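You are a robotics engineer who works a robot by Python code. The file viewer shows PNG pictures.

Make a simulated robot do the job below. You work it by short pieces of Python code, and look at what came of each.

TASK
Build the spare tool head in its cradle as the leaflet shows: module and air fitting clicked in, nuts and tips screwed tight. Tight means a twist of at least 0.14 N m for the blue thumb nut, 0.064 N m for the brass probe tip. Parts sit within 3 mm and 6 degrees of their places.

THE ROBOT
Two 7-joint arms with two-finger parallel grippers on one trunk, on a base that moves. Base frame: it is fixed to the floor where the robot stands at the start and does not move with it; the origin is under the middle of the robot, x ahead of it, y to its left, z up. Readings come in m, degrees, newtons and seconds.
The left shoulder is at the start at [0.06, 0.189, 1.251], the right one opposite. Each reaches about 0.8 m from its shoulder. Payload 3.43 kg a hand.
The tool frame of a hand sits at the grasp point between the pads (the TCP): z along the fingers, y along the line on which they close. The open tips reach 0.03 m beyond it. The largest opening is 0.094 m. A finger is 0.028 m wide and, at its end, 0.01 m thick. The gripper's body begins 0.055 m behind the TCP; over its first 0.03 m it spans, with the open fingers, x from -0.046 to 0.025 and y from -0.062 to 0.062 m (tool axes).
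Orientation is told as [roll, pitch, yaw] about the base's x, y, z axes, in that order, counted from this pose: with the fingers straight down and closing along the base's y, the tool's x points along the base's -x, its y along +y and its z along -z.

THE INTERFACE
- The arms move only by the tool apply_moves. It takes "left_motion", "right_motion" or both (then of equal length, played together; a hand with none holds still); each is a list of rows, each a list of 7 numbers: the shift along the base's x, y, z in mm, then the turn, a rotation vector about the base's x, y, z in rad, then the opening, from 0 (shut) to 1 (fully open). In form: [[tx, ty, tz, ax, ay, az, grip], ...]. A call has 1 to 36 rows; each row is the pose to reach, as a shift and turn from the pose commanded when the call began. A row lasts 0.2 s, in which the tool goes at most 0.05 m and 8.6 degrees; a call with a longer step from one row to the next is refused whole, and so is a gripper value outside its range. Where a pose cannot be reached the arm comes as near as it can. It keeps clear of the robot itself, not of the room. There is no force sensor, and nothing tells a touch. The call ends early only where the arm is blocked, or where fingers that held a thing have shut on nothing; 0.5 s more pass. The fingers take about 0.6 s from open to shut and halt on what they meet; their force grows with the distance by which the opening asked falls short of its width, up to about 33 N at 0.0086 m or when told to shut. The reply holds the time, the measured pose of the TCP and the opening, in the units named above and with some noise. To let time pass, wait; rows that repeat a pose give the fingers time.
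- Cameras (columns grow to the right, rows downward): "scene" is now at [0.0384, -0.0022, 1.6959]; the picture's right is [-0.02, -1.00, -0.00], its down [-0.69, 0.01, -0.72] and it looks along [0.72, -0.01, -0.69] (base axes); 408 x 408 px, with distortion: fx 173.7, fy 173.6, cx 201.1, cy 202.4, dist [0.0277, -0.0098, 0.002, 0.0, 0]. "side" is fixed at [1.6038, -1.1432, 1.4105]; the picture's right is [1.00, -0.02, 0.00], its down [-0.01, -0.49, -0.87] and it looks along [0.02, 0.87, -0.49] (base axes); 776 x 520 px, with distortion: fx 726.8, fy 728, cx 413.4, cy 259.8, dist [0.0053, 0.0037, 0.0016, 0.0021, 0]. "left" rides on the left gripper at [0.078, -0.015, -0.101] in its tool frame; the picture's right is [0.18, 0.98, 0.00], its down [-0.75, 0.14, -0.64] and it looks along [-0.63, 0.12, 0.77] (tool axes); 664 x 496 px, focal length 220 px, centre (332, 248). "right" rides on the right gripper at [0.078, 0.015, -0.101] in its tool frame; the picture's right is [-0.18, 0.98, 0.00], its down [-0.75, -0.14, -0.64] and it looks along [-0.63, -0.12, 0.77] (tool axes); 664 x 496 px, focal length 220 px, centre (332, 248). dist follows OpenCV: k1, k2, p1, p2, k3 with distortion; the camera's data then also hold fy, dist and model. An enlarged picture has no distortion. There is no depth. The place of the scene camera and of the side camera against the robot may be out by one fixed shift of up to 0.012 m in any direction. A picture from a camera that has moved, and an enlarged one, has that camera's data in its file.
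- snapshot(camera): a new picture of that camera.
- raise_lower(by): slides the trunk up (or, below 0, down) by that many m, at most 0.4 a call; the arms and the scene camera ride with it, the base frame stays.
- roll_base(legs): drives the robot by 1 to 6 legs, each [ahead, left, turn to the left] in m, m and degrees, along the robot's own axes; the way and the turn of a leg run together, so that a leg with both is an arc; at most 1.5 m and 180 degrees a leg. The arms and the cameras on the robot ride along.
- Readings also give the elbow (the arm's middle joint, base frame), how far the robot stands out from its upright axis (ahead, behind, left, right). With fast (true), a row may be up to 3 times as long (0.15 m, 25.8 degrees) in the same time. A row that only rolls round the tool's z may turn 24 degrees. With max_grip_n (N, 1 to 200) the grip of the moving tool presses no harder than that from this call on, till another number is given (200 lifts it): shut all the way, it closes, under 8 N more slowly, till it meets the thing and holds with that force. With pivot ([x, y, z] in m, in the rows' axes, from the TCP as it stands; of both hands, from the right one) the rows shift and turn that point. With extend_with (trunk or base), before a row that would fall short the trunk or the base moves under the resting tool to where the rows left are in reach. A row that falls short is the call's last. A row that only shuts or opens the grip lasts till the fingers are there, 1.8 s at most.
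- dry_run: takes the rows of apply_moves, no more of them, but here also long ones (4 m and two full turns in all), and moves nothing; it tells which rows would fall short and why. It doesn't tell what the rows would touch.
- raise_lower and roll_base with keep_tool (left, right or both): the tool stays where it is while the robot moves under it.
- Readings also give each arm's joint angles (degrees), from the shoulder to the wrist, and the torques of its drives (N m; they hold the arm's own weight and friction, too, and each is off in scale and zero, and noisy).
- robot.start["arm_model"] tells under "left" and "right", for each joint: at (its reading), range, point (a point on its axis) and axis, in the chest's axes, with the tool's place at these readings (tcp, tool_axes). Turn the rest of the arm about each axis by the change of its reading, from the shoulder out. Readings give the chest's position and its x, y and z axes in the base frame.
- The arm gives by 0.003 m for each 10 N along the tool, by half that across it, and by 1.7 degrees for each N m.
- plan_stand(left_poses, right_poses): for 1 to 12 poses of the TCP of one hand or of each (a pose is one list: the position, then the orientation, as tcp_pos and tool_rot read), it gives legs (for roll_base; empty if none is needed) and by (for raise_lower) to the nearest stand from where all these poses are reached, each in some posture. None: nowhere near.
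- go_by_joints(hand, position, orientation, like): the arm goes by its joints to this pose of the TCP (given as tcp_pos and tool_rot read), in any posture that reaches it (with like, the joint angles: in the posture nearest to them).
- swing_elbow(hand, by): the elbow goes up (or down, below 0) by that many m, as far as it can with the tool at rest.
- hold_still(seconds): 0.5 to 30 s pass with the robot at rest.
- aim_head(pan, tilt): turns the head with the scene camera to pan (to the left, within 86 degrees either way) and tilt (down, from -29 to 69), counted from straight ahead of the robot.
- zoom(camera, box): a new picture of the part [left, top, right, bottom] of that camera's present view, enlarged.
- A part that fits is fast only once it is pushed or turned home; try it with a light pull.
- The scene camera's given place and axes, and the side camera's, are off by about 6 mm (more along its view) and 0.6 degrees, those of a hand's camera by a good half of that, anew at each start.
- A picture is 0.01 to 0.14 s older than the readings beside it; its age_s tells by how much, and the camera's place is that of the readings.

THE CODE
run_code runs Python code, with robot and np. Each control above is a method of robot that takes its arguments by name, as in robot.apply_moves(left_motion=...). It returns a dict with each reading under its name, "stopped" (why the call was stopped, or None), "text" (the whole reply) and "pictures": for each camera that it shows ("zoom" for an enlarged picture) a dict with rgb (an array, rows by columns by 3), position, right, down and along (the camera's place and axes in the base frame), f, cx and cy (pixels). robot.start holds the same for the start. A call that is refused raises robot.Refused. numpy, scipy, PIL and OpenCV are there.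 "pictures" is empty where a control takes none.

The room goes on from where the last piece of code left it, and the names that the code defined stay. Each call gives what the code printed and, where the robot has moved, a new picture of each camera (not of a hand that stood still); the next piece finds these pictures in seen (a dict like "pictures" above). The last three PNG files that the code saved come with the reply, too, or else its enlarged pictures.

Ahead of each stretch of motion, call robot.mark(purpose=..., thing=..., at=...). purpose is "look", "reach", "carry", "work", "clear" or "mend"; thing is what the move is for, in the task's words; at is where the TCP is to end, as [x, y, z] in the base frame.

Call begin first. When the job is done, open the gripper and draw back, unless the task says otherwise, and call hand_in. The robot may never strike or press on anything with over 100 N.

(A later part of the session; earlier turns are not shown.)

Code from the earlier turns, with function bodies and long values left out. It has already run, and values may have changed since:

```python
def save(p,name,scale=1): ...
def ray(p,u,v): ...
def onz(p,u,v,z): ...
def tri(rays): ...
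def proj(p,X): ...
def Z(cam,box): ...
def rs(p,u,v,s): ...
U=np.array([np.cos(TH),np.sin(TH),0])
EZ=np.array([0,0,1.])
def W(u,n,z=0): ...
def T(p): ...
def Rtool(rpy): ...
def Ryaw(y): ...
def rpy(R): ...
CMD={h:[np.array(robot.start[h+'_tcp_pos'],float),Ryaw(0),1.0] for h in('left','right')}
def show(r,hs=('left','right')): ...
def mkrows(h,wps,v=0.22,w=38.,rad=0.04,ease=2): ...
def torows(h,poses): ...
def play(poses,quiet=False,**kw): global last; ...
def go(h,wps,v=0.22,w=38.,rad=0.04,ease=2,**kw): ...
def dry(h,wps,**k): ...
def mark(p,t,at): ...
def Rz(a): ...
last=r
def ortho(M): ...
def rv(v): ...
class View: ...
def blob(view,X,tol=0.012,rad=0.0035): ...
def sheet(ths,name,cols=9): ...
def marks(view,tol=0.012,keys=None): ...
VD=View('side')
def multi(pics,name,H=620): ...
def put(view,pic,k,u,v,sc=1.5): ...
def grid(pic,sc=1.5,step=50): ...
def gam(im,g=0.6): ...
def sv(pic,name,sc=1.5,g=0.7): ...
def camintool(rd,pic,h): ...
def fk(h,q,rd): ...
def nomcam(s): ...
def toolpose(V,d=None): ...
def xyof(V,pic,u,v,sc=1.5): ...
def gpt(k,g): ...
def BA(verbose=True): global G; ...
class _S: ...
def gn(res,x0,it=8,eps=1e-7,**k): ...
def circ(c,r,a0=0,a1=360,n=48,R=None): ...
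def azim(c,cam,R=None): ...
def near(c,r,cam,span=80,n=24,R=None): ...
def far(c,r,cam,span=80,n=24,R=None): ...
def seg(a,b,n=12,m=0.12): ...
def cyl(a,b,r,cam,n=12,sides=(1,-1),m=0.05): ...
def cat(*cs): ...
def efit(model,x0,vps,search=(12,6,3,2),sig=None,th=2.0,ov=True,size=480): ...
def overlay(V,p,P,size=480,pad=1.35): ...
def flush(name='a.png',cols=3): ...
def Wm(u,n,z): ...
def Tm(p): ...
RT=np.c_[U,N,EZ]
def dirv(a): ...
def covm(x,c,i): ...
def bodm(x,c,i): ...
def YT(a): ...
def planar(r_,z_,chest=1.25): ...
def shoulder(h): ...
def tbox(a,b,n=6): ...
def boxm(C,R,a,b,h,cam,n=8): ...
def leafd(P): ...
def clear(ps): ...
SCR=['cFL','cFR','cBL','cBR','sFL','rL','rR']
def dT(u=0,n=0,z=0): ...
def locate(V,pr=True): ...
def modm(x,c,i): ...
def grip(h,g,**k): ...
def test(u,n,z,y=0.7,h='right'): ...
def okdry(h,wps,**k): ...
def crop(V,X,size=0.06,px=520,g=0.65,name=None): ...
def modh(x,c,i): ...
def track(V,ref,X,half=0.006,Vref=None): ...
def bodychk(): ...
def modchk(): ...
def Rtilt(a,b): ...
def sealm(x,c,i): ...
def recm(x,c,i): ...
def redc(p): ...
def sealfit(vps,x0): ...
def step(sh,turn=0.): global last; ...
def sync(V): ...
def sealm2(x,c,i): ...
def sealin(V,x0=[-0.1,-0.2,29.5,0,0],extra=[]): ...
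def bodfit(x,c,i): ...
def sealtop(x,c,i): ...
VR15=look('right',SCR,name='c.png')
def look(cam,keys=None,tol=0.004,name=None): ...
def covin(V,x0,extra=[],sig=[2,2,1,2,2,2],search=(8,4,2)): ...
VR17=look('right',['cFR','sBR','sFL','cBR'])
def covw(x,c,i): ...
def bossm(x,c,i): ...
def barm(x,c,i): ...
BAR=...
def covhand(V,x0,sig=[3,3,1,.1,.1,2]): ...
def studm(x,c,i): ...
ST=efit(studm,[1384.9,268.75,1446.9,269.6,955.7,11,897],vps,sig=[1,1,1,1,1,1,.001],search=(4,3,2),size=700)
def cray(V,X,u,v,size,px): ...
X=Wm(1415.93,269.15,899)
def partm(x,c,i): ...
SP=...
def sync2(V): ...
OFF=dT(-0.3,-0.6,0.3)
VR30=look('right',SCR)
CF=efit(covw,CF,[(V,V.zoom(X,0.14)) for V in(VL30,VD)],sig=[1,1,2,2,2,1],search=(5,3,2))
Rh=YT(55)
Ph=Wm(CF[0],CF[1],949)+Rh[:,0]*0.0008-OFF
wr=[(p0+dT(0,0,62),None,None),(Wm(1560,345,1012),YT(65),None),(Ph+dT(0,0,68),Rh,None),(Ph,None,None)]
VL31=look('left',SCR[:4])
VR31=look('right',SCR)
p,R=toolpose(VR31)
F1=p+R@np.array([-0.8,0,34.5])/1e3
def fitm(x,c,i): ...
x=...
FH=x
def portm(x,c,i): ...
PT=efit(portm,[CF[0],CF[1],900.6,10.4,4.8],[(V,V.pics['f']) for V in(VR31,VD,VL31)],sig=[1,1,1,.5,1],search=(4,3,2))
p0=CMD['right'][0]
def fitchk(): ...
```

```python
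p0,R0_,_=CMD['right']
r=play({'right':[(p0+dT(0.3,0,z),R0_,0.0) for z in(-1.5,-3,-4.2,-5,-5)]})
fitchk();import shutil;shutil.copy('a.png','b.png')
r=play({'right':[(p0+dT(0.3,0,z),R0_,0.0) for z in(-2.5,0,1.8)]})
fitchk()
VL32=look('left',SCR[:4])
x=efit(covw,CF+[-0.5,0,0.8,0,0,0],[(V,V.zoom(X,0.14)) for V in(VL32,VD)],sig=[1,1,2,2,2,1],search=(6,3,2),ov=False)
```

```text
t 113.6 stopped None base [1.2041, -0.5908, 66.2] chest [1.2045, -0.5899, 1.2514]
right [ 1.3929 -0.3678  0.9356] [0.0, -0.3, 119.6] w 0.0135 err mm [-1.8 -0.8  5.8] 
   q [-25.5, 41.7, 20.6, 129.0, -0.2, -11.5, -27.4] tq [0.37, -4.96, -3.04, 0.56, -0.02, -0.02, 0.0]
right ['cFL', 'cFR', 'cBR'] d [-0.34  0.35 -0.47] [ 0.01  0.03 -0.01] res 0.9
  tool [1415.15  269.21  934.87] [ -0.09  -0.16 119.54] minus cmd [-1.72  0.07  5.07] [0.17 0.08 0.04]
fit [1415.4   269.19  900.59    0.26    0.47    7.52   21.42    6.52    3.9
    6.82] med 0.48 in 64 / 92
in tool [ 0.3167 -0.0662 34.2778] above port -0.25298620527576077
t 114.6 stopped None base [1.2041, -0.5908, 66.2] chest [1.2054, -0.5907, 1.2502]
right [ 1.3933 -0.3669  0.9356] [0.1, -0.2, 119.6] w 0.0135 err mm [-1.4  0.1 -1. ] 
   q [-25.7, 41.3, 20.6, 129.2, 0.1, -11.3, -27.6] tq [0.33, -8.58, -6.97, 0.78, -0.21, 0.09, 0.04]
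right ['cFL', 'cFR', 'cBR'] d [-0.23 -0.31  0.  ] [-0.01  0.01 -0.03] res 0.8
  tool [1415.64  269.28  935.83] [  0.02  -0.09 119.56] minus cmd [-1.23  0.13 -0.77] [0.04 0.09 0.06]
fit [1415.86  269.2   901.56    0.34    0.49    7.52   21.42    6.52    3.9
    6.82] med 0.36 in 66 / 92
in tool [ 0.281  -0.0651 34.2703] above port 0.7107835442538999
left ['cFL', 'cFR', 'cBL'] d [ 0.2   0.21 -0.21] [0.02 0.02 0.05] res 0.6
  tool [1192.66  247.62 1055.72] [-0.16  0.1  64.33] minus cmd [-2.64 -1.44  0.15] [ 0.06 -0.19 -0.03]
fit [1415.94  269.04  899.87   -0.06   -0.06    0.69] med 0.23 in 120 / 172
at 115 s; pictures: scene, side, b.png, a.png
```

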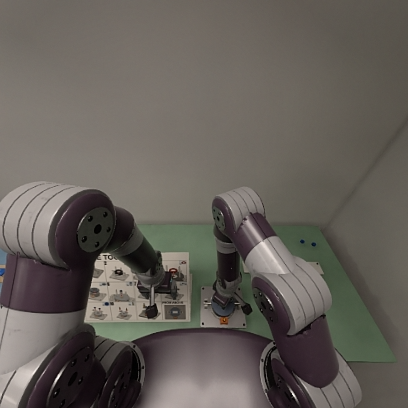

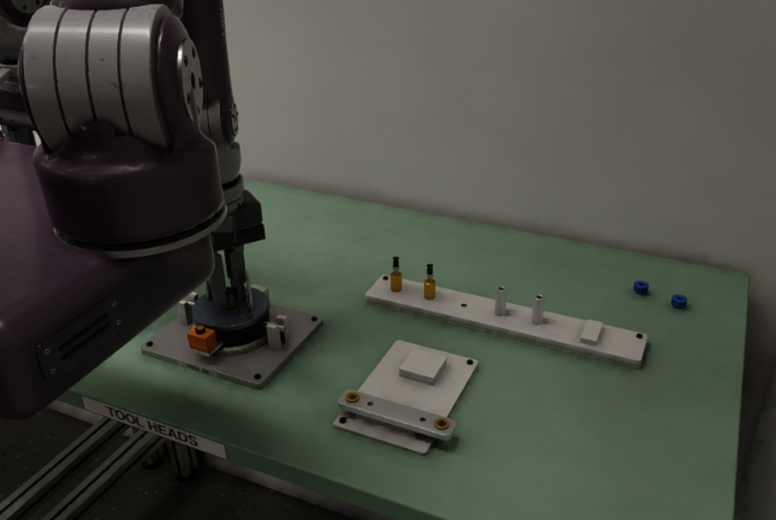

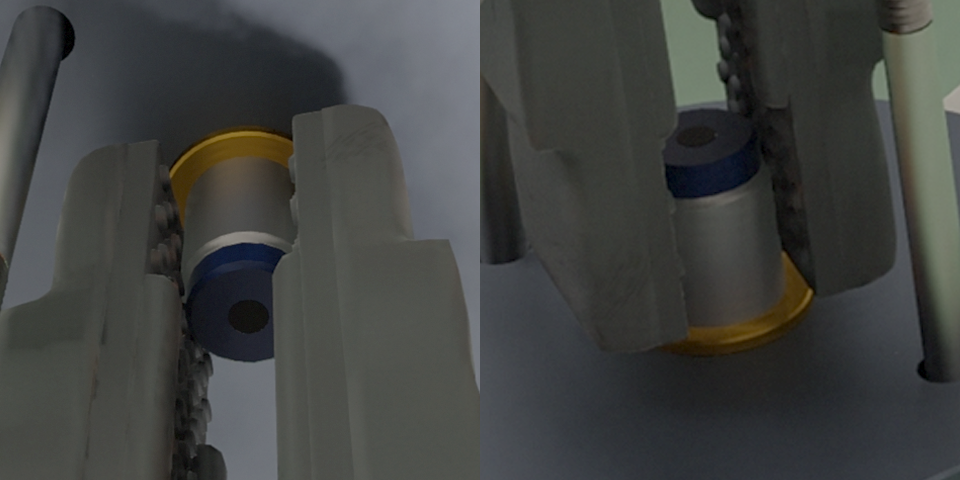

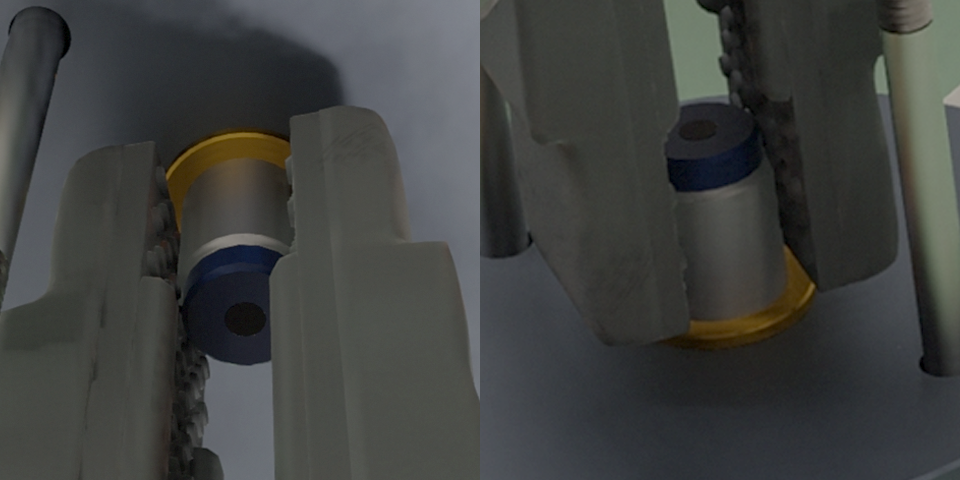

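```python
def spm(x,c,i,top=True):
    C=Wm(*x[:3]);R=Rtilt(x[3],x[4]);P=lambda z:C+R[:,2]*z/1e3
    return cat(near(P(0.3),0.007,c,70,12,R),cyl(P(1),P(38),0.007,c,12),far(P(x[5]-0.4),0.007,c,70,12,R),far(P(x[5]-0.8),0.00335,c,50,6,R))
SP=[efit(spm,[SP[i][0],SP[i][1],862.8,0,0,39.6],[(VD,VD.zoom(Wm(*SP[i][:2],883),0.05)),(VR30,VR30.pics['sp%d'%i]),(VR15,VR15.pics['sp'])],sig=[1,1,1,.01,.01,1],search=(8,4,2)) for i in(0,1)];flush('b.png')
def run(h,segs,**k):
    """segs: list of (wps,kwargs) or list of poses, played as one motion"""
    keep=list(CMD[h]);ps=[]
    for s in segs:
        ps+=mkrows(h,s[0],**s[1]) if isinstance(s,tuple) else s
        CMD[h]=list(ps[-1])
    CMD[h]=keep;q=ps if len(ps)<=36 else ps[::-1][::int(np.ceil(len(ps)/36))][::-1]
    d=robot.dry_run(**{h+'_motion':torows(h,q)})['text'];assert 'every row' in d,d+str([Tm(p[0]) for p in q])
    return play({h:ps},**k)
p0,R0_,_=CMD['right'];OFF=dT(-0.3,-0.5,0)
mark('clear','air fitting',p0+dT(0,0,70))
play({'right':[(p0+dT(0,0,-1.6),R0_,0.0),(p0+dT(0,0,-1.6),R0_,0.27)]},quiet=True)
Pg=Wm(SP[0][0],SP[0][1],SP[0][2]+52.5)-OFF
mark('reach','spacer',Pg)
r=run('right',[([(p0+dT(0,0,80),None,None),(Wm(1560,345,1012),YT(70),0.33),(Pg+dT(0,0,55),YT(90),0.33),(Pg,None,None)],dict(v=0.16,ease=3,rad=0.02))])
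VR33=look('right',SCR);p,R=toolpose(VR33)
x=efit(spm,SP[0],[(VR33,VR33.zoom(Wm(*SP[0][:2],885),0.06))],sig=[2,2,.01,.01,.01,.01],search=(12,6,3,2));c=R.T@(Wm(*x[:3])-p)*1e3;print(c)
VL33=look('left',SCR[:4])
vps=[(V,V.zoom(Wm(1416,269,925),0.11,'st')) for V in(VD,VL33)]
ST=efit(studm,[*ST[:6],904],vps,sig=[1,1,1,1,.1,.1,.001],search=(4,3,2));flush()
```

```text
fit [1713.51  442.65  863.07    0.     -0.     39.11] med 0.35 in 127 / 162
fit [1763.56  443.52  862.86   -0.      0.     39.25] med 0.49 in 126 / 162
t 120.5 stopped None base [1.2041, -0.5908, 66.2] chest [1.2059, -0.5903, 1.2491]
right [ 1.7394 -0.3383  0.9169] [-0.4, 0.0, 154.5] w 0.0318 err mm [ 1.8 -0.5  1.3] 
   q [27.4, 60.0, 6.2, 91.7, 0.5, 21.7, -115.9] tq [0.56, -12.26, -10.03, -1.05, -0.07, 0.02, 0.02]
right ['cFR', 'sBR'] d [-1.25  0.82  0.1 ] [ 0.05  0.06 -0.07] res 0.6
  tool [1714.38  443.13  915.59] [ -0.36  -0.   154.42] minus cmd [ 0.57 -0.02  0.02] [ 0.36  0.   -0.08]
fit [1713.5   442.43  863.07    0.     -0.     39.11] med 0.22 in 49 / 54
[-0.8773  1.0314 52.5153]
left ['cFL', 'cFR', 'cBL', 'cBR'] d [-0.38 -0.51  0.67] [-0.01 -0.02 -0.07] res 1.1
  tool [1193.97  247.5  1054.88] [-0.15  0.11 64.41] minus cmd [-1.33 -1.56 -0.68] [ 0.05 -0.18  0.06]
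fit [1384.89  268.55 1446.91  269.6   955.96   10.96  904.  ] med 0.25 in 119 / 148
at 121 s; pictures: scene, right, side, b.png, a.png
```

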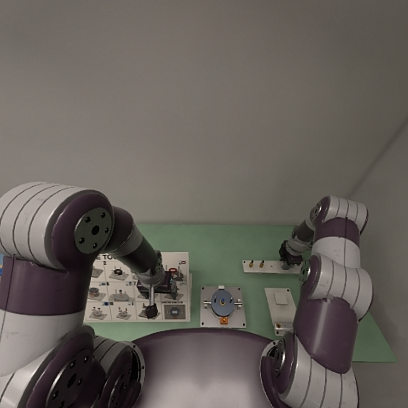

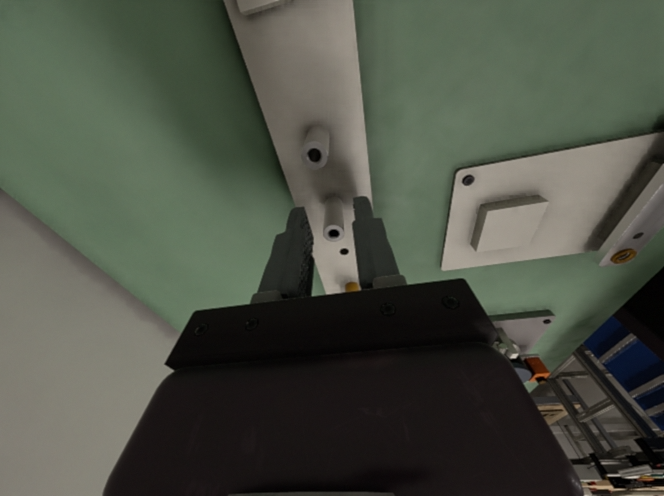

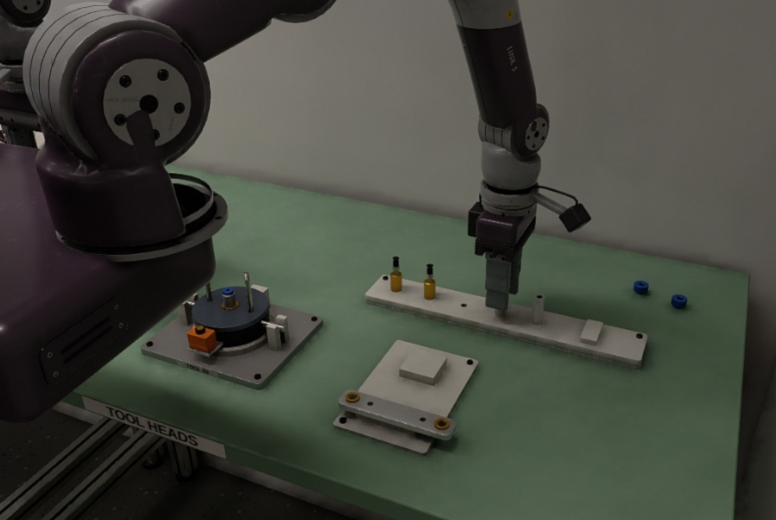

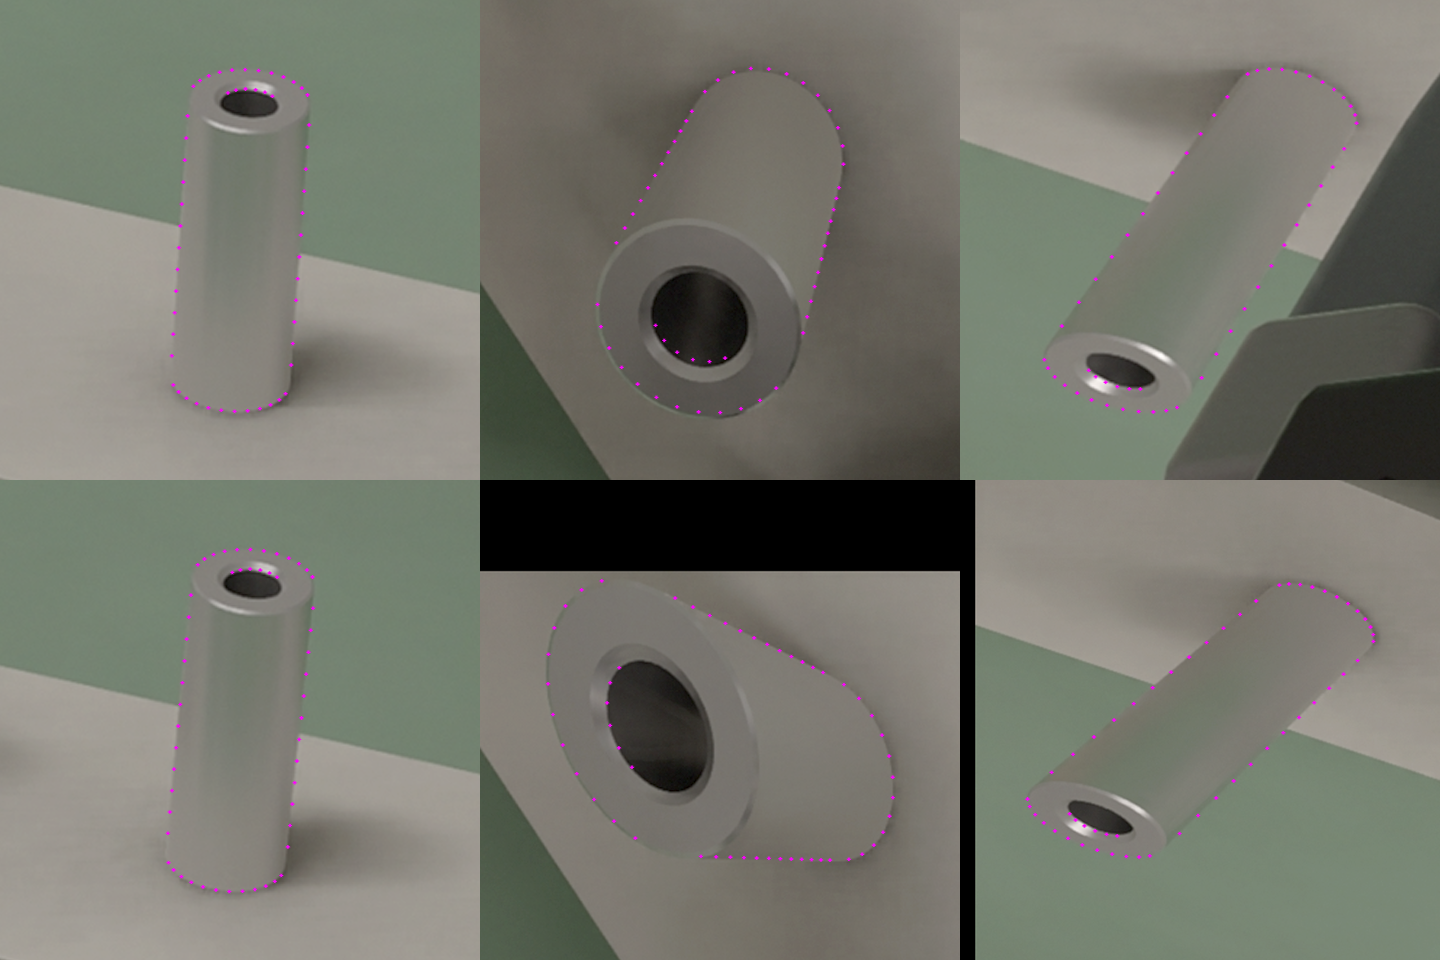

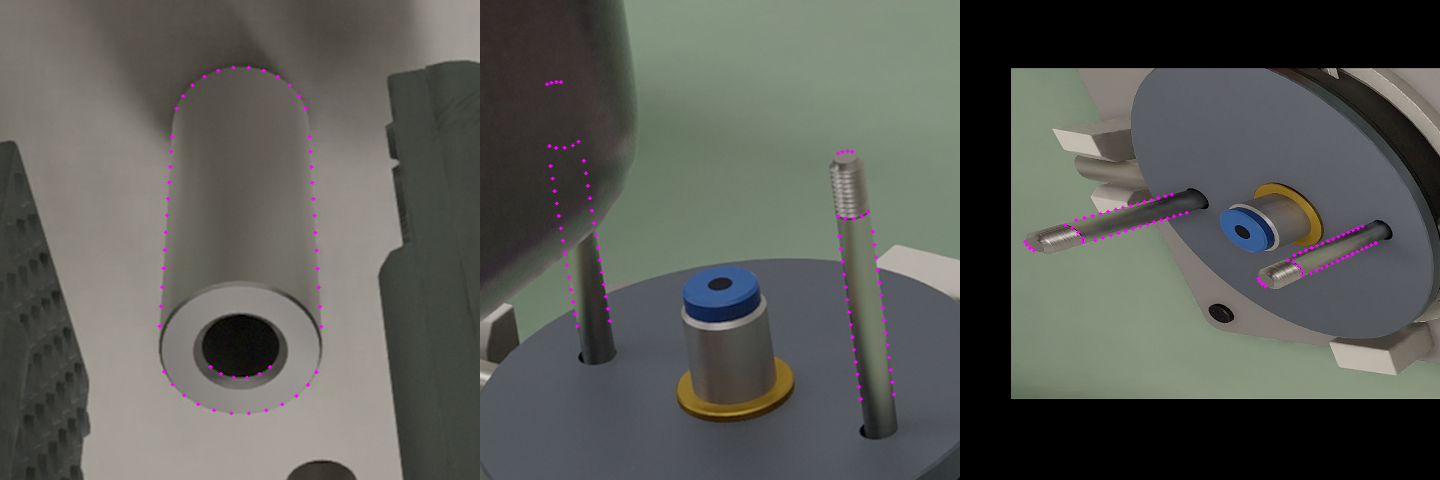

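```python
def pick(c,R,g1,**k):
    p0,R0_,_=CMD['right'];P1=p0+R@np.array([c[0]*0.7,c[1]*0.8,0])/1e3
    return play({'right':[(P1,R0_,g1),(P1,R0_,0.0)]},**k)
pick(c,R,0.23,max_grip_n=20)
p0=CMD['right'][0];Rh=YT(112);OFF=dT(-0.6,0.2,0)
SLx=Wm(ST[0],ST[1],956);SRx=Wm(ST[2],ST[3],956)
Ph=SLx+EZ*0.056-OFF
mark('carry','spacer',Ph-dT(0,0,60))
r=run('right',[([(p0+dT(0,0,65),None,None),(Wm(1560,350,1035),YT(102),None),(Ph+dT(0,0,24),Rh,None),(Ph,None,None)],dict(v=0.14,ease=4,rad=0.02))])
def spchk(S,side=False):
    VL_=look('left',SCR[:4]);V=look('right',SCR[:5]);p,R=toolpose(V);F=p+R@np.array([-0.2,0,52.5])/1e3
    vs=[V,VL_]+[VD]*side
    x=efit(spm,[*Tm(F),0,0,39.2],[(V_,V_.zoom(F+EZ*0.015,0.07)) for V_ in vs],sig=[1.5,1.5,0.7,2,2,.01],search=(10,5,3,2))
    print('in tool',R.T@(Wm(*x[:3])-p)*1e3,'to stud',Tm(S-Wm(*x[:3])));flush();return x
x=spchk(SLx)
```

```text
t 122.1 stopped None base [1.2041, -0.5908, 66.2] chest [1.206, -0.5902, 1.2491]
right [ 1.7372 -0.3387  0.9155] [-0.2, -0.2, 154.6] w 0.0129 err mm [ 0.5 -0.4 -0.1] 
   q [27.3, 60.0, 6.3, 91.7, 0.7, 21.9, -116.0] tq [0.38, -12.51, -9.94, -0.98, -0.12, 0.02, 0.01]
t 127.5 stopped None base [1.2041, -0.5908, 66.2] chest [1.2043, -0.5908, 1.2488]
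right [ 1.3656 -0.3545  1.0117] [-0.1, 0.2, 176.3] w 0.0129 err mm [-0.5 -0.2 -0.3] 
   q [-31.7, 24.7, 18.6, 131.8, -2.3, 4.8, -75.9] tq [1.04, -8.04, -7.19, 0.05, 0.01, -0.01, -0.02]
left ['cFL', 'cFR', 'cBL'] d [0.43 0.99 0.44] [ 0.12 -0.06 -0.  ] res 0.6
  tool [1192.53  246.58 1055.6 ] [-0.14  0.   64.45] minus cmd [-2.77 -2.48  0.03] [ 0.15 -0.17  0.09]
right ['cFL', 'cFR', 'cBL'] d [-1.15 -0.16 -0.67] [-0.02  0.08 -0.03] res 0.6
  tool [1385.48  268.38 1011.64] [ -0.14   0.09 176.38] minus cmd [-0.01  0.03 -0.36] [ 0.16 -0.04 -0.12]
fit [1385.9   268.83  959.47    0.24   -0.18   39.2 ] med 0.26 in 70 / 108
in tool [ 0.4705 -0.1316 52.1735] to stud [-1.01 -0.28 -3.47]
at 128 s; pictures: scene, right, side, a.png
```

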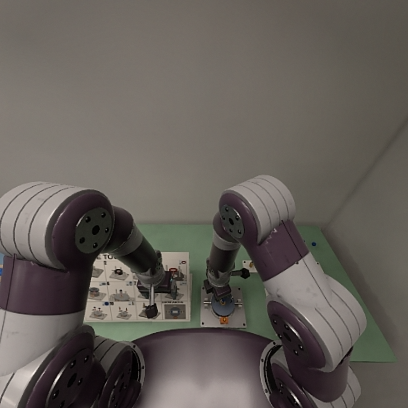

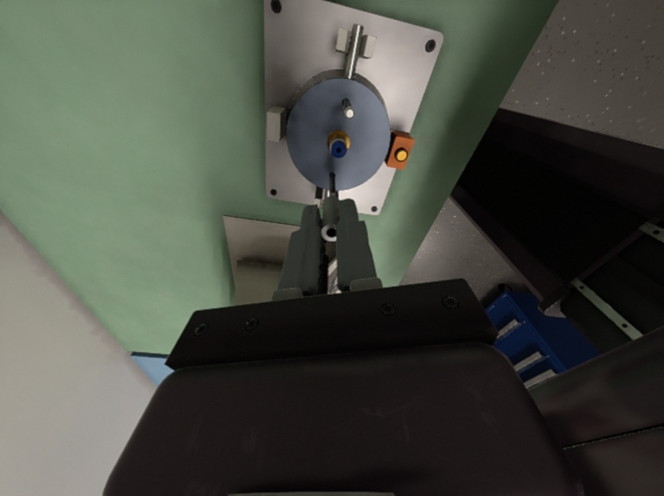

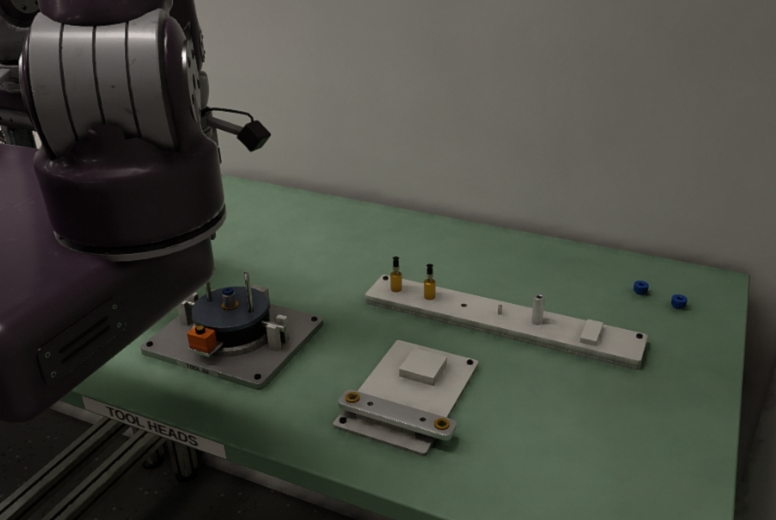

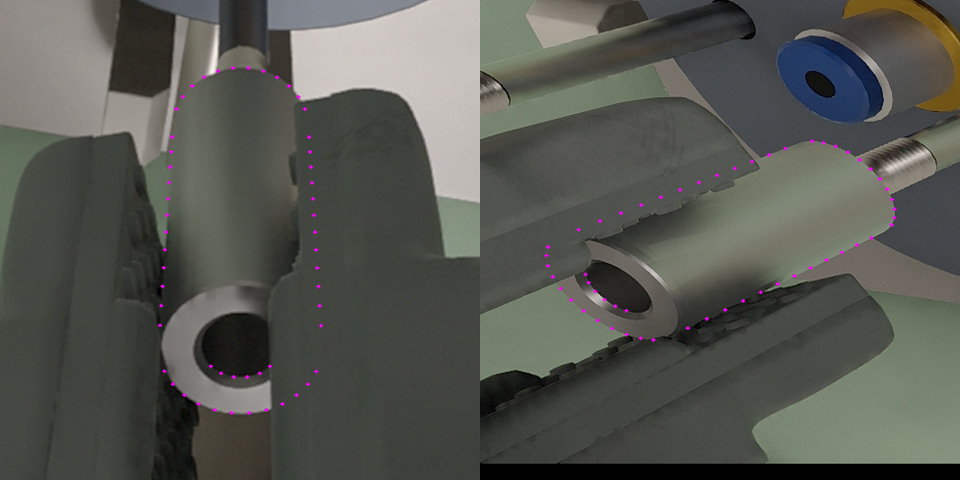

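```python
def spdown(S,x,side=False):
    p0=CMD['right'][0];e=T(S-Wm(*x[:3]))*1e3
    P1=p0+dT(0.7*e[0],0.7*e[1],0)
    go('right',[(P1+dT(0,0,-1.5),None,None),(P1+dT(0,0,e[2]-6),None,None)],v=0.012,rad=0.0007,ease=0)
    y=spchk(S,side)
    if y[2]>951.5:print('not entered');return y
    p0=CMD['right'][0];e=T(S-Wm(*y[:3]))*1e3;P1=p0+dT(0.7*e[0],0.7*e[1],0)
    go('right',[(P1+dT(0,0,-5),None,None),(P1+dT(0,0,899.0-y[2]),None,None)],v=0.04,rad=0.002,ease=2)
    return spchk(S,True)
x=spdown(SLx,x)
```

```text
t 128.9 stopped None base [1.2041, -0.5908, 66.2] chest [1.2044, -0.5908, 1.2488]
right [ 1.3663 -0.3553  1.0049] [-0.1, 0.2, 176.3] w 0.0129 err mm [ 1.  -1.2  2.4] 
   q [-31.9, 26.1, 19.7, 130.8, -3.4, 3.2, -74.7] tq [0.14, -8.29, -7.01, -0.15, -0.15, -0.04, 0.03]
left ['cFL', 'cFR', 'cBL'] d [0.46 1.01 0.43] [ 0.12 -0.06  0.  ] res 0.6
  tool [1192.55  246.61 1055.6 ] [-0.14 -0.   64.45] minus cmd [-2.75 -2.46  0.03] [ 0.16 -0.17  0.1 ]
right ['cFL', 'cFR', 'cBL'] d [-0.66 -0.52 -0.35] [-0.05  0.05 -0.  ] res 0.4
  tool [1384.72  268.1  1002.54] [ -0.1    0.1  176.41] minus cmd [-0.07 -0.06  0.  ] [ 0.14 -0.06 -0.09]
fit [1385.19  268.54  950.38    0.24   -0.2    39.2 ] med 0.26 in 68 / 108
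in tool [ 0.511  -0.1406 52.1636] to stud [-0.3   0.01  5.62]
t 130.9 stopped None base [1.2041, -0.5908, 66.2] chest [1.2062, -0.5895, 1.2545]
right [ 1.3656 -0.3547  0.9508] [-0.1, 0.2, 176.3] w 0.0129 err mm [ 0.5 -0.7 -0.4] 
   q [-32.0, 38.5, 21.0, 126.7, 1.9, -6.3, -79.9] tq [1.25, -8.75, -6.6, 0.71, -0.14, -0.04, 0.04]
left ['cFL', 'cFR', 'cBL'] d [0.46 1.   0.43] [ 0.12 -0.06 -0.  ] res 0.6
  tool [1192.52  246.69 1055.6 ] [-0.15 -0.   64.45] minus cmd [-2.79 -2.37  0.03] [ 0.16 -0.18  0.09]
right ['cFL', 'cFR', 'cBL'] d [-0.3   0.4  -1.18] [ 0.01 -0.01 -0.05] res 1.0
  tool [1384.42  267.94  950.8 ] [ -0.12   0.18 176.41] minus cmd [-0.16 -0.22 -0.36] [ 0.18 -0.13 -0.09]
fit [1384.9   268.34  898.73    0.1    -0.46   39.2 ] med 0.45 in 83 / 162
in tool [ 0.4304 -0.0727 52.0725] to stud [-0.01  0.21 57.27]
at 131 s; pictures: scene, right, side, a.png
```

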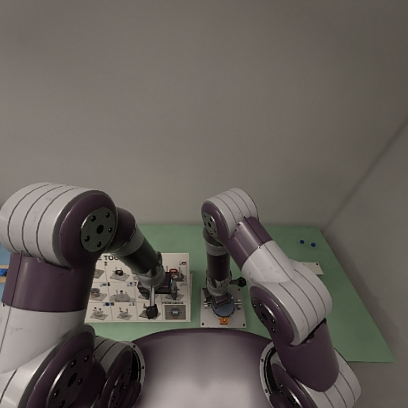

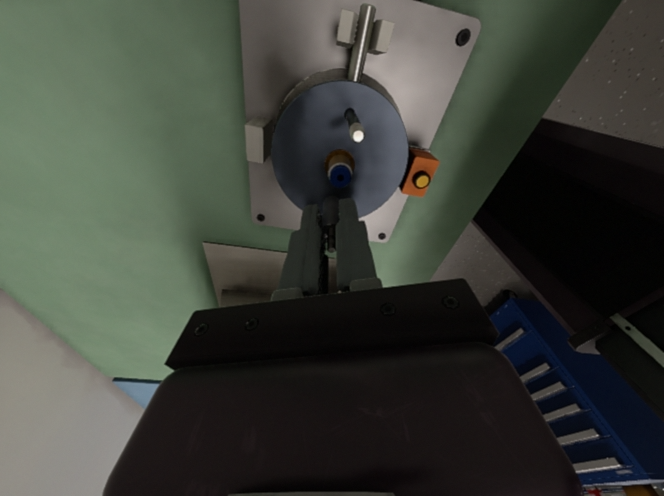

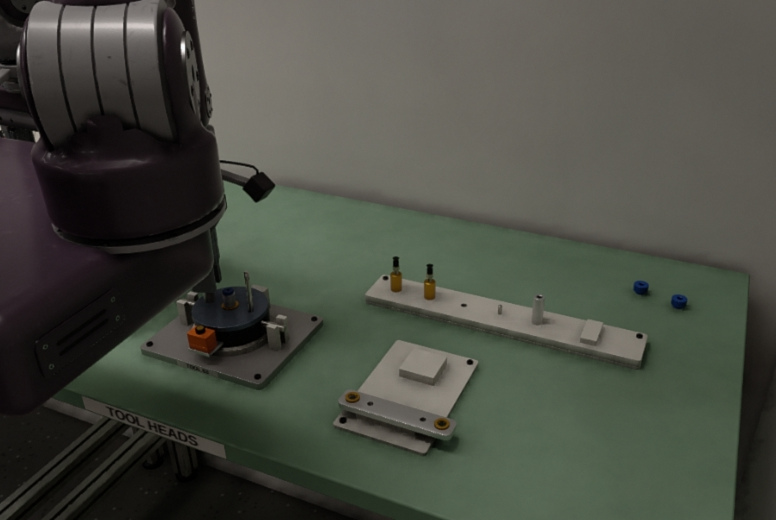

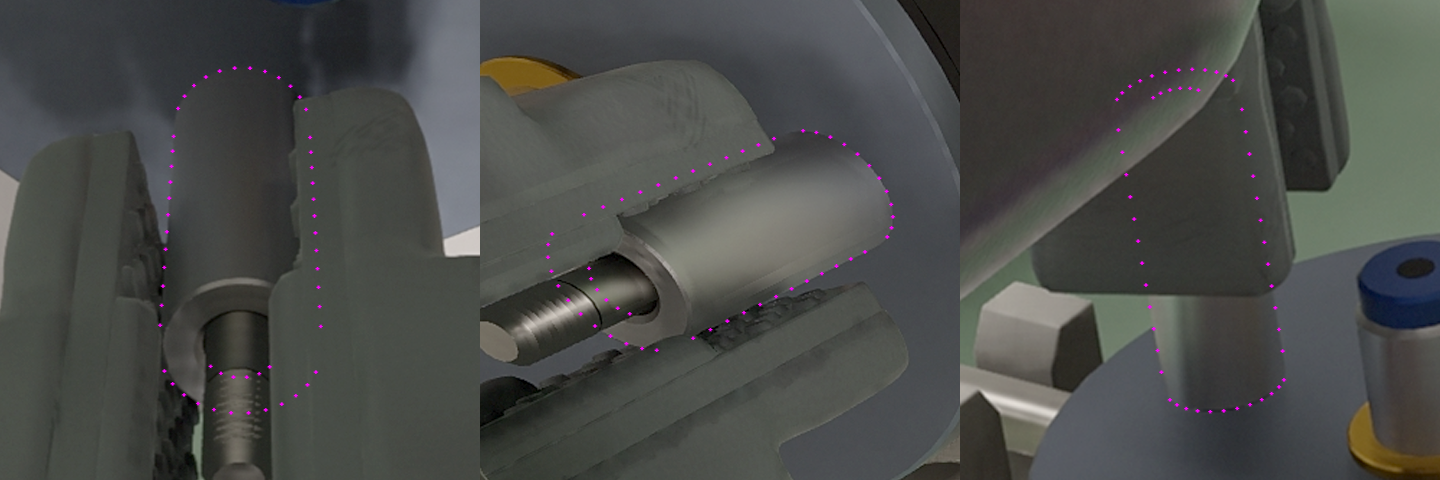

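```python
p0,R0_,_=CMD['right'];OFF=dT(0.2,0,0)
mark('clear','spacer',p0+dT(0,0,55))
grip('right',0.27,quiet=True)
Pg=Wm(SP[1][0],SP[1][1],SP[1][2]+52.5)-OFF
mark('reach','spacer',Pg)
r=run('right',[([(p0+dT(0,0,62),None,None),(Wm(1580,355,1010),YT(102),0.33),(Pg+dT(0,0,55),YT(90),0.33),(Pg,None,None)],dict(v=0.16,ease=3,rad=0.02))])
VR34=look('right',SCR);p,R=toolpose(VR34)
x=efit(spm,SP[1],[(VR34,VR34.zoom(Wm(*SP[1][:2],885),0.06))],sig=[2,2,.01,.01,.01,.01],search=(14,6,3,2));c=R.T@(Wm(*x[:3])-p)*1e3;print(c);flush('b.png')
assert np.abs(c[:2]).max()<2.5
pick(c,R,0.23)
assert 0.012<last['right_grip_width']<0.015
p0=CMD['right'][0];Rh=YT(105);OFF=dT(-0.2,0.3,0)
Ph=SRx+EZ*0.056-OFF
mark('carry','spacer',Ph-dT(0,0,60))
r=run('right',[([(p0+dT(0,0,55),None,None),(Wm(1600,350,1030),YT(98),None),(Ph+dT(0,0,24),Rh,None),(Ph,None,None)],dict(v=0.14,ease=4,rad=0.02))])
x=spchk(SRx,True)
```

```text
t 136.6 stopped None base [1.2041, -0.5908, 66.2] chest [1.208, -0.5906, 1.2494]
right [ 1.7841 -0.3592  0.9149] [-0.3, 0.0, 154.6] w 0.0311 err mm [ 1.6 -0.4 -0.5] 
   q [33.0, 62.9, 6.1, 84.3, 0.3, 26.4, -121.4] tq [0.35, -12.9, -10.46, -1.31, -0.13, 0.0, 0.03]
right ['cFR', 'sBR'] d [ 0.4  -0.53  0.11] [-0.04  0.    0.01] res 0.4
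  tool [1763.61  443.53  914.48] [ -0.25   0.07 154.58] minus cmd [ 0.25  0.   -0.88] [ 0.25 -0.07  0.08]
fit [1763.03  443.14  862.86   -0.      0.     39.25] med 0.26 in 47 / 54
[-0.6419  0.6102 51.6192]
t 138.0 stopped None base [1.2041, -0.5908, 66.2] chest [1.208, -0.5906, 1.2494]
right [ 1.7836 -0.359   0.9153] [0.1, -0.2, 154.6] w 0.0132 err mm [ 1.7  0.1 -0.1] 
   q [33.0, 63.0, 6.0, 84.1, 0.4, 26.9, -121.5] tq [0.29, -12.07, -10.33, -1.35, -0.08, 0.17, 0.0]
t 143.0 stopped None base [1.2041, -0.5908, 66.2] chest [1.2062, -0.59, 1.2473]
right [ 1.4226 -0.3789  1.0109] [-0.1, 0.1, 169.7] w 0.0132 err mm [ 0.5  1.  -1.1] 
   q [-18.9, 18.5, 26.7, 132.7, -5.1, 1.9, -79.2] tq [0.81, -7.49, -7.0, -0.01, -0.14, 0.13, 0.02]
left ['cFL', 'cFR', 'cBL', 'cBR'] d [0.46 0.98 0.39] [ 0.12 -0.06 -0.01] res 0.6
  tool [1192.77  246.57 1055.66] [-0.13 -0.   64.44] minus cmd [-2.53 -2.49  0.1 ] [ 0.16 -0.16  0.09]
right ['cFL', 'cFR', 'cBL', 'cBR'] d [-0.34  0.02 -0.54] [-0.01  0.02 -0.03] res 0.8
  tool [1446.07  270.19 1010.6 ] [ -0.14   0.22 169.63] minus cmd [-1.04  0.89 -1.4 ] [ 0.19 -0.18  0.14]
fit [1446.17  270.56  958.83    0.37   -0.06   39.2 ] med 0.48 in 71 / 162
in tool [-0.0041 -0.2015 51.764 ] to stud [ 0.74 -0.96 -2.83]
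at 143 s; pictures: scene, right, side, b.png, a.png
```

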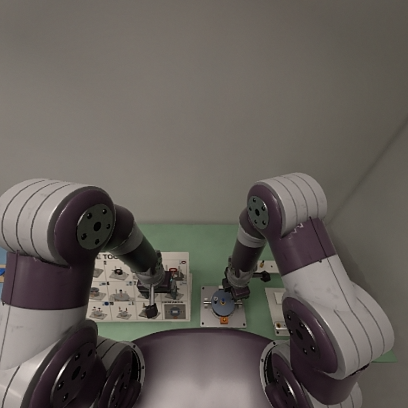

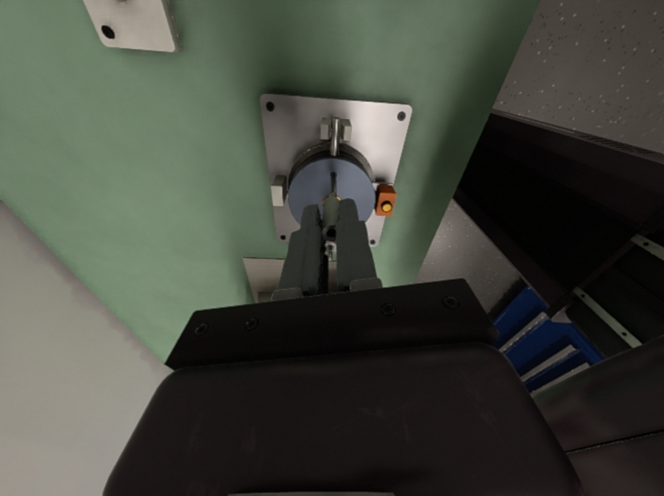

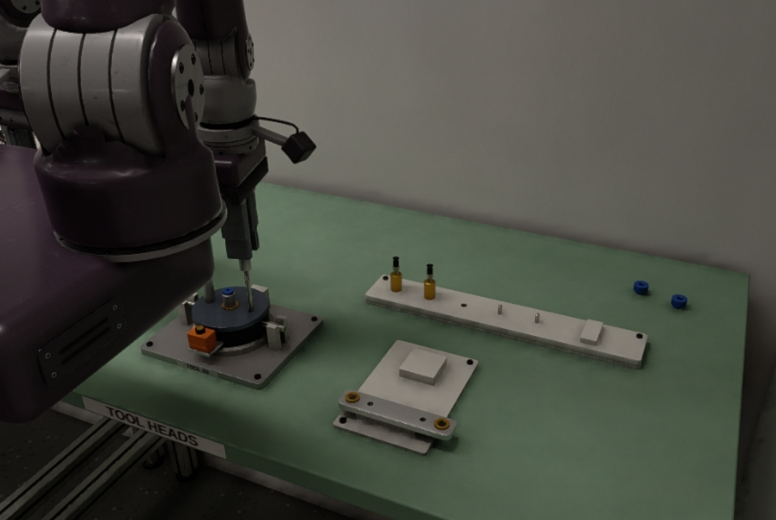

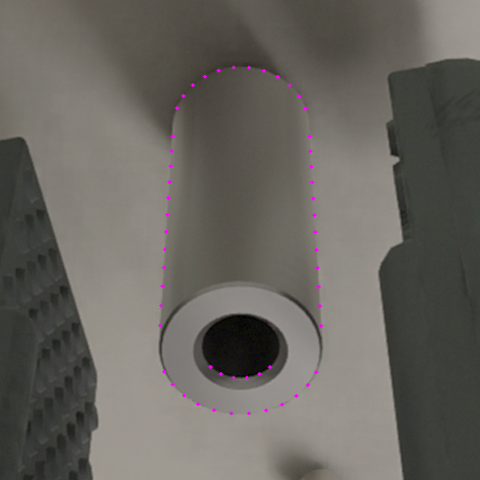

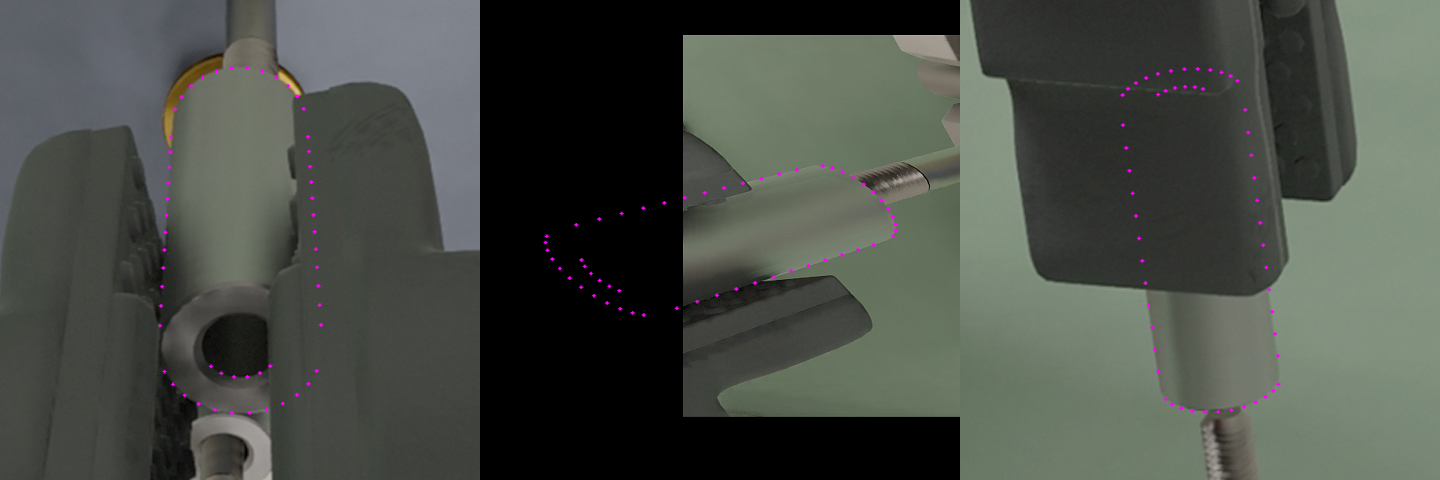

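```python
x=spdown(SRx,x,True)
BAR=efit(barm,BAR,[(VD,VD.zoom(Wm(*BAR[:3]),0.13)),(VR17,VR17.pics['bar'])],sig=[2,2,2,2,1,3,2,2,3,3],search=(5,3,2));flush('b.png')
```

```text
t 144.2 stopped None base [1.2041, -0.5908, 66.2] chest [1.2062, -0.5899, 1.2473]
right [ 1.421  -0.3818  1.0028] [-0.2, 0.2, 169.6] w 0.0132 err mm [-1.3 -1.  -0.4] 
   q [-18.8, 16.8, 32.1, 129.6, -8.0, 1.3, -76.4] tq [0.27, -7.04, -7.58, 0.15, -0.11, 0.1, 0.01]
left ['cFL', 'cFR', 'cBL', 'cBR'] d [0.37 1.04 0.37] [ 0.13 -0.05 -0.01] res 0.7
  tool [1192.72  246.75 1055.63] [-0.13  0.   64.44] minus cmd [-2.58 -2.31  0.06] [ 0.15 -0.16  0.09]
right ['cFR', 'cBL', 'cBR'] d [-0.47  0.14 -1.03] [ 0. -0.  0.] res 1.0
  tool [1447.3   268.96 1002.68] [ -0.14   0.17 169.58] minus cmd [-0.33  0.33 -0.48] [ 0.18 -0.13  0.08]
fit [1447.38  269.33  950.7     0.44   -0.29   39.2 ] med 0.27 in 75 / 162
in tool [ 0.016  -0.2007 51.9879] to stud [-0.47  0.27  5.3 ]
t 146.3 stopped None base [1.2041, -0.5908, 66.2] chest [1.2063, -0.5898, 1.2473]
right [ 1.4236 -0.3807  0.9522] [0.0, -0.1, 169.6] w 0.0132 err mm [ 1.6 -0.3  0.7] 
   q [-18.5, 29.0, 33.1, 125.7, -0.3, -8.0, -84.4] tq [-0.17, -7.73, -6.52, 0.68, -0.19, -0.04, 0.02]
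left ['cFL', 'cFR', 'cBL', 'cBR'] d [0.43 0.96 0.44] [ 0.12 -0.06 -0.01] res 0.6
  tool [1192.83  246.8  1055.6 ] [-0.13  0.01 64.43] minus cmd [-2.47 -2.27  0.03] [ 0.15 -0.16  0.08]
right ['cFR', 'cBL', 'cBR'] d [-0.16  0.44 -0.46] [ 0.03  0.01 -0.03] res 0.6
  tool [1447.55  269.6   951.21] [ -0.03   0.02 169.6 ] minus cmd [ 0.25  0.78 -0.26] [ 0.04 -0.01  0.1 ]
fit [1447.55  269.85  899.66    0.34   -0.5    39.2 ] med 0.4 in 68 / 162
in tool [ 0.0378 -0.2125 51.5531] to stud [-0.64 -0.25 56.34]
fit [1675.96  204.35  872.95    0.67    3.39   52.43    7.81    2.71   13.04
    7.01] med 0.24 in 140 / 200
at 146 s; pictures: scene, right, side, a.png, b.png
```

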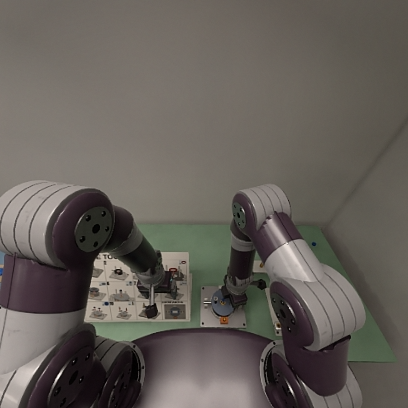

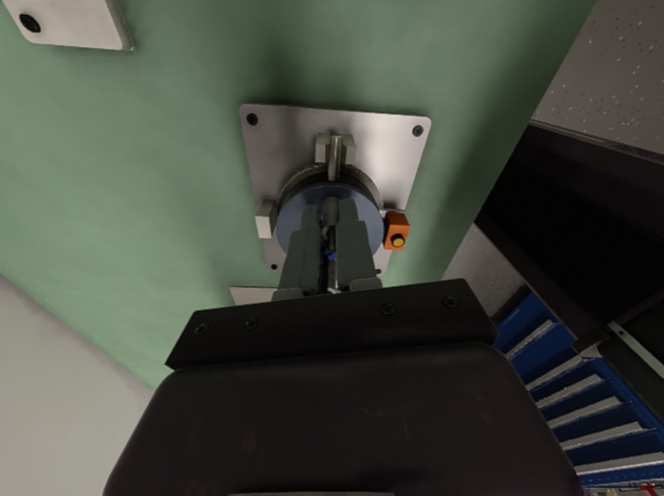

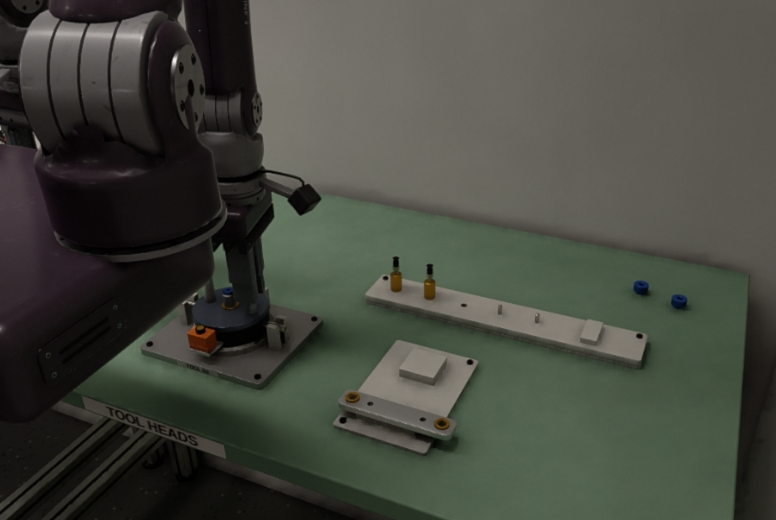

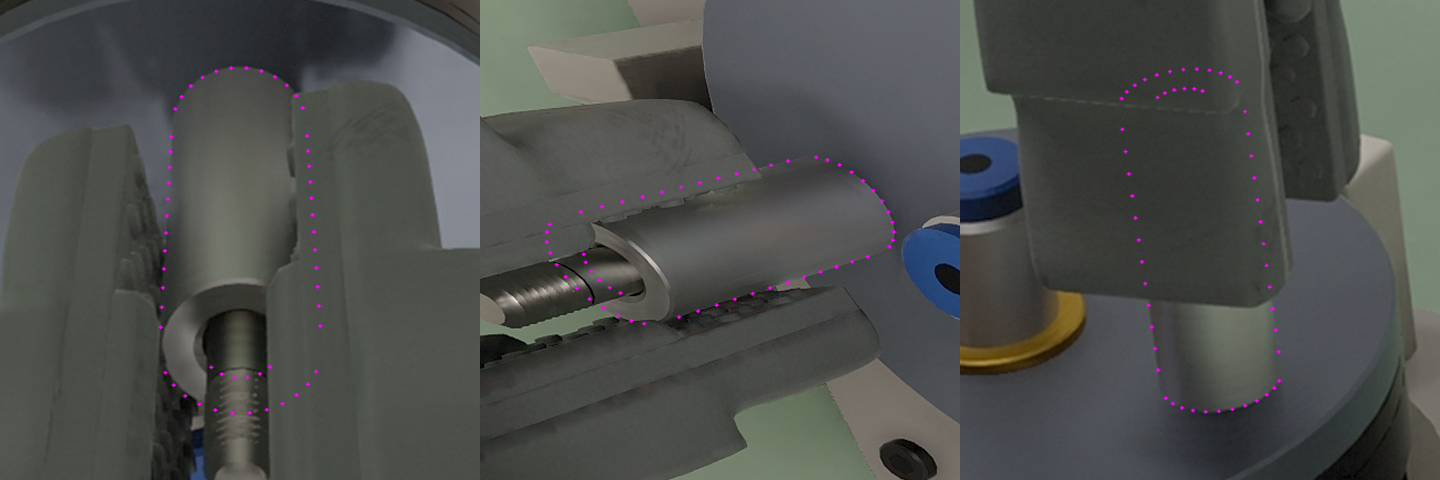

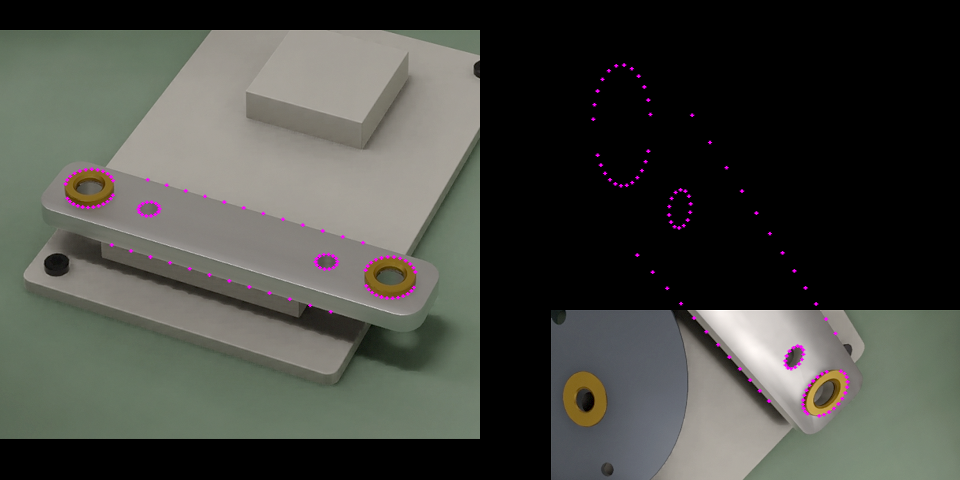

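```python
p0,R0_,_=CMD['right'];OFF=dT(0,0,0)
mark('clear','spacer',p0+dT(0,0,55))
play({'right':[(p0+dT(0,0,-0.4),R0_,0.27)]},quiet=True)
Pg=Wm(BAR[0],BAR[1],893)-OFF;Rg=YT(90+BAR[3])
mark('reach','bar',Pg)
r=run('right',[([(p0+dT(0,0,58),None,None),(Wm(1590,262,995),YT(96),0.42),(Pg+dT(0,0,50),Rg,0.45),(Pg,None,None)],dict(v=0.14,ease=3,rad=0.02))])
VR35=look('right',SCR);p,R=toolpose(VR35)
c=R.T@(Wm(*BAR[:3])-p)*1e3;print(c)
def barh(x,c,i):
    C=Wm(*x[:3]);R=Rtilt(x[4],x[5])@RT@Rz(x[3]);P=lambda a,b,z:C+R@np.array([a,b,z])/1e3
    return cat(*[circ(P(31*s,0,0),BAR[4]/1e3,n=14,R=R) for s in(1,-1)],*[far(P(BAR[5]*s,0,BAR[7]),BAR[6]/1e3,c,80,12,R) for s in(1,-1)],*[near(P(BAR[5]*s,0,0),BAR[6]/1e3,c,70,12,R) for s in(1,-1)])
x=efit(barh,[*BAR[:4],0,0],[(VR35,VR35.zoom(Wm(*BAR[:3])+U*0.01,0.17))],sig=[2,2,.01,1,.01,.01],search=(8,4,2));c=R.T@(Wm(*x[:3])-p)*1e3;print(c)
VL35=look('left',SCR[:4])
def studm2(x,c,i):
    L=[]
    for k in(0,2):
        P=lambda z:Wm(x[k],x[k+1],z)
        L+=[cyl(P(939),P(953.5),0.00295,c,14),near(P(945),0.00293,c,60,7),far(P(956),0.0019,c,60,6)]
    return cat(*L)
vps=[(V,V.zoom(Wm(1416,269,930),0.11,'st')) for V in(VD,VL35)]
ST2=efit(studm2,ST[:4],vps,sig=[.7]*4,search=(4,3,2));crop(VD,Wm(1416,269,915),0.13,480);flush('a.png',2)
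```

```text
t 151.3 stopped None base [1.2041, -0.5908, 66.2] chest [1.2056, -0.5898, 1.2455]
right [ 1.6018 -0.5367  0.8918] [-0.3, 0.0, 155.5] w 0.0413 err mm [ 1.1  0.4 -1.2] 
   q [46.2, 6.4, 83.3, 90.4, -33.3, -0.4, -101.9] tq [0.7, -6.5, -7.77, 0.17, -0.09, -0.01, 0.0]
right ['sBR'] d [ 0.33 -0.4  -0.54] [-0.04 -0.02 -0.01] res 0.3
  tool [1676.59  204.42  892.55] [ -0.26   0.06 155.4 ] minus cmd [ 0.63  0.07 -0.45] [ 0.26 -0.06  0.24]
[-0.6483  0.1486 19.5982]
fit [1676.    203.77  872.95    0.57   -0.      0.  ] med 0.28 in 64 / 76
[-0.6205  0.724  19.5943]
left ['cFL', 'cFR', 'cBL', 'cBR'] d [-0.96  0.69 -0.36] [0.06 0.1  0.07] res 0.5
  tool [1194.11  246.45 1056.48] [ 0.06 -0.02 64.4 ] minus cmd [-1.19 -2.62  0.91] [0.17 0.03 0.05]
fit [1385.88  268.89 1447.31  269.54] med 0.32 in 120 / 164
at 151 s; pictures: scene, right, side, a.png
```

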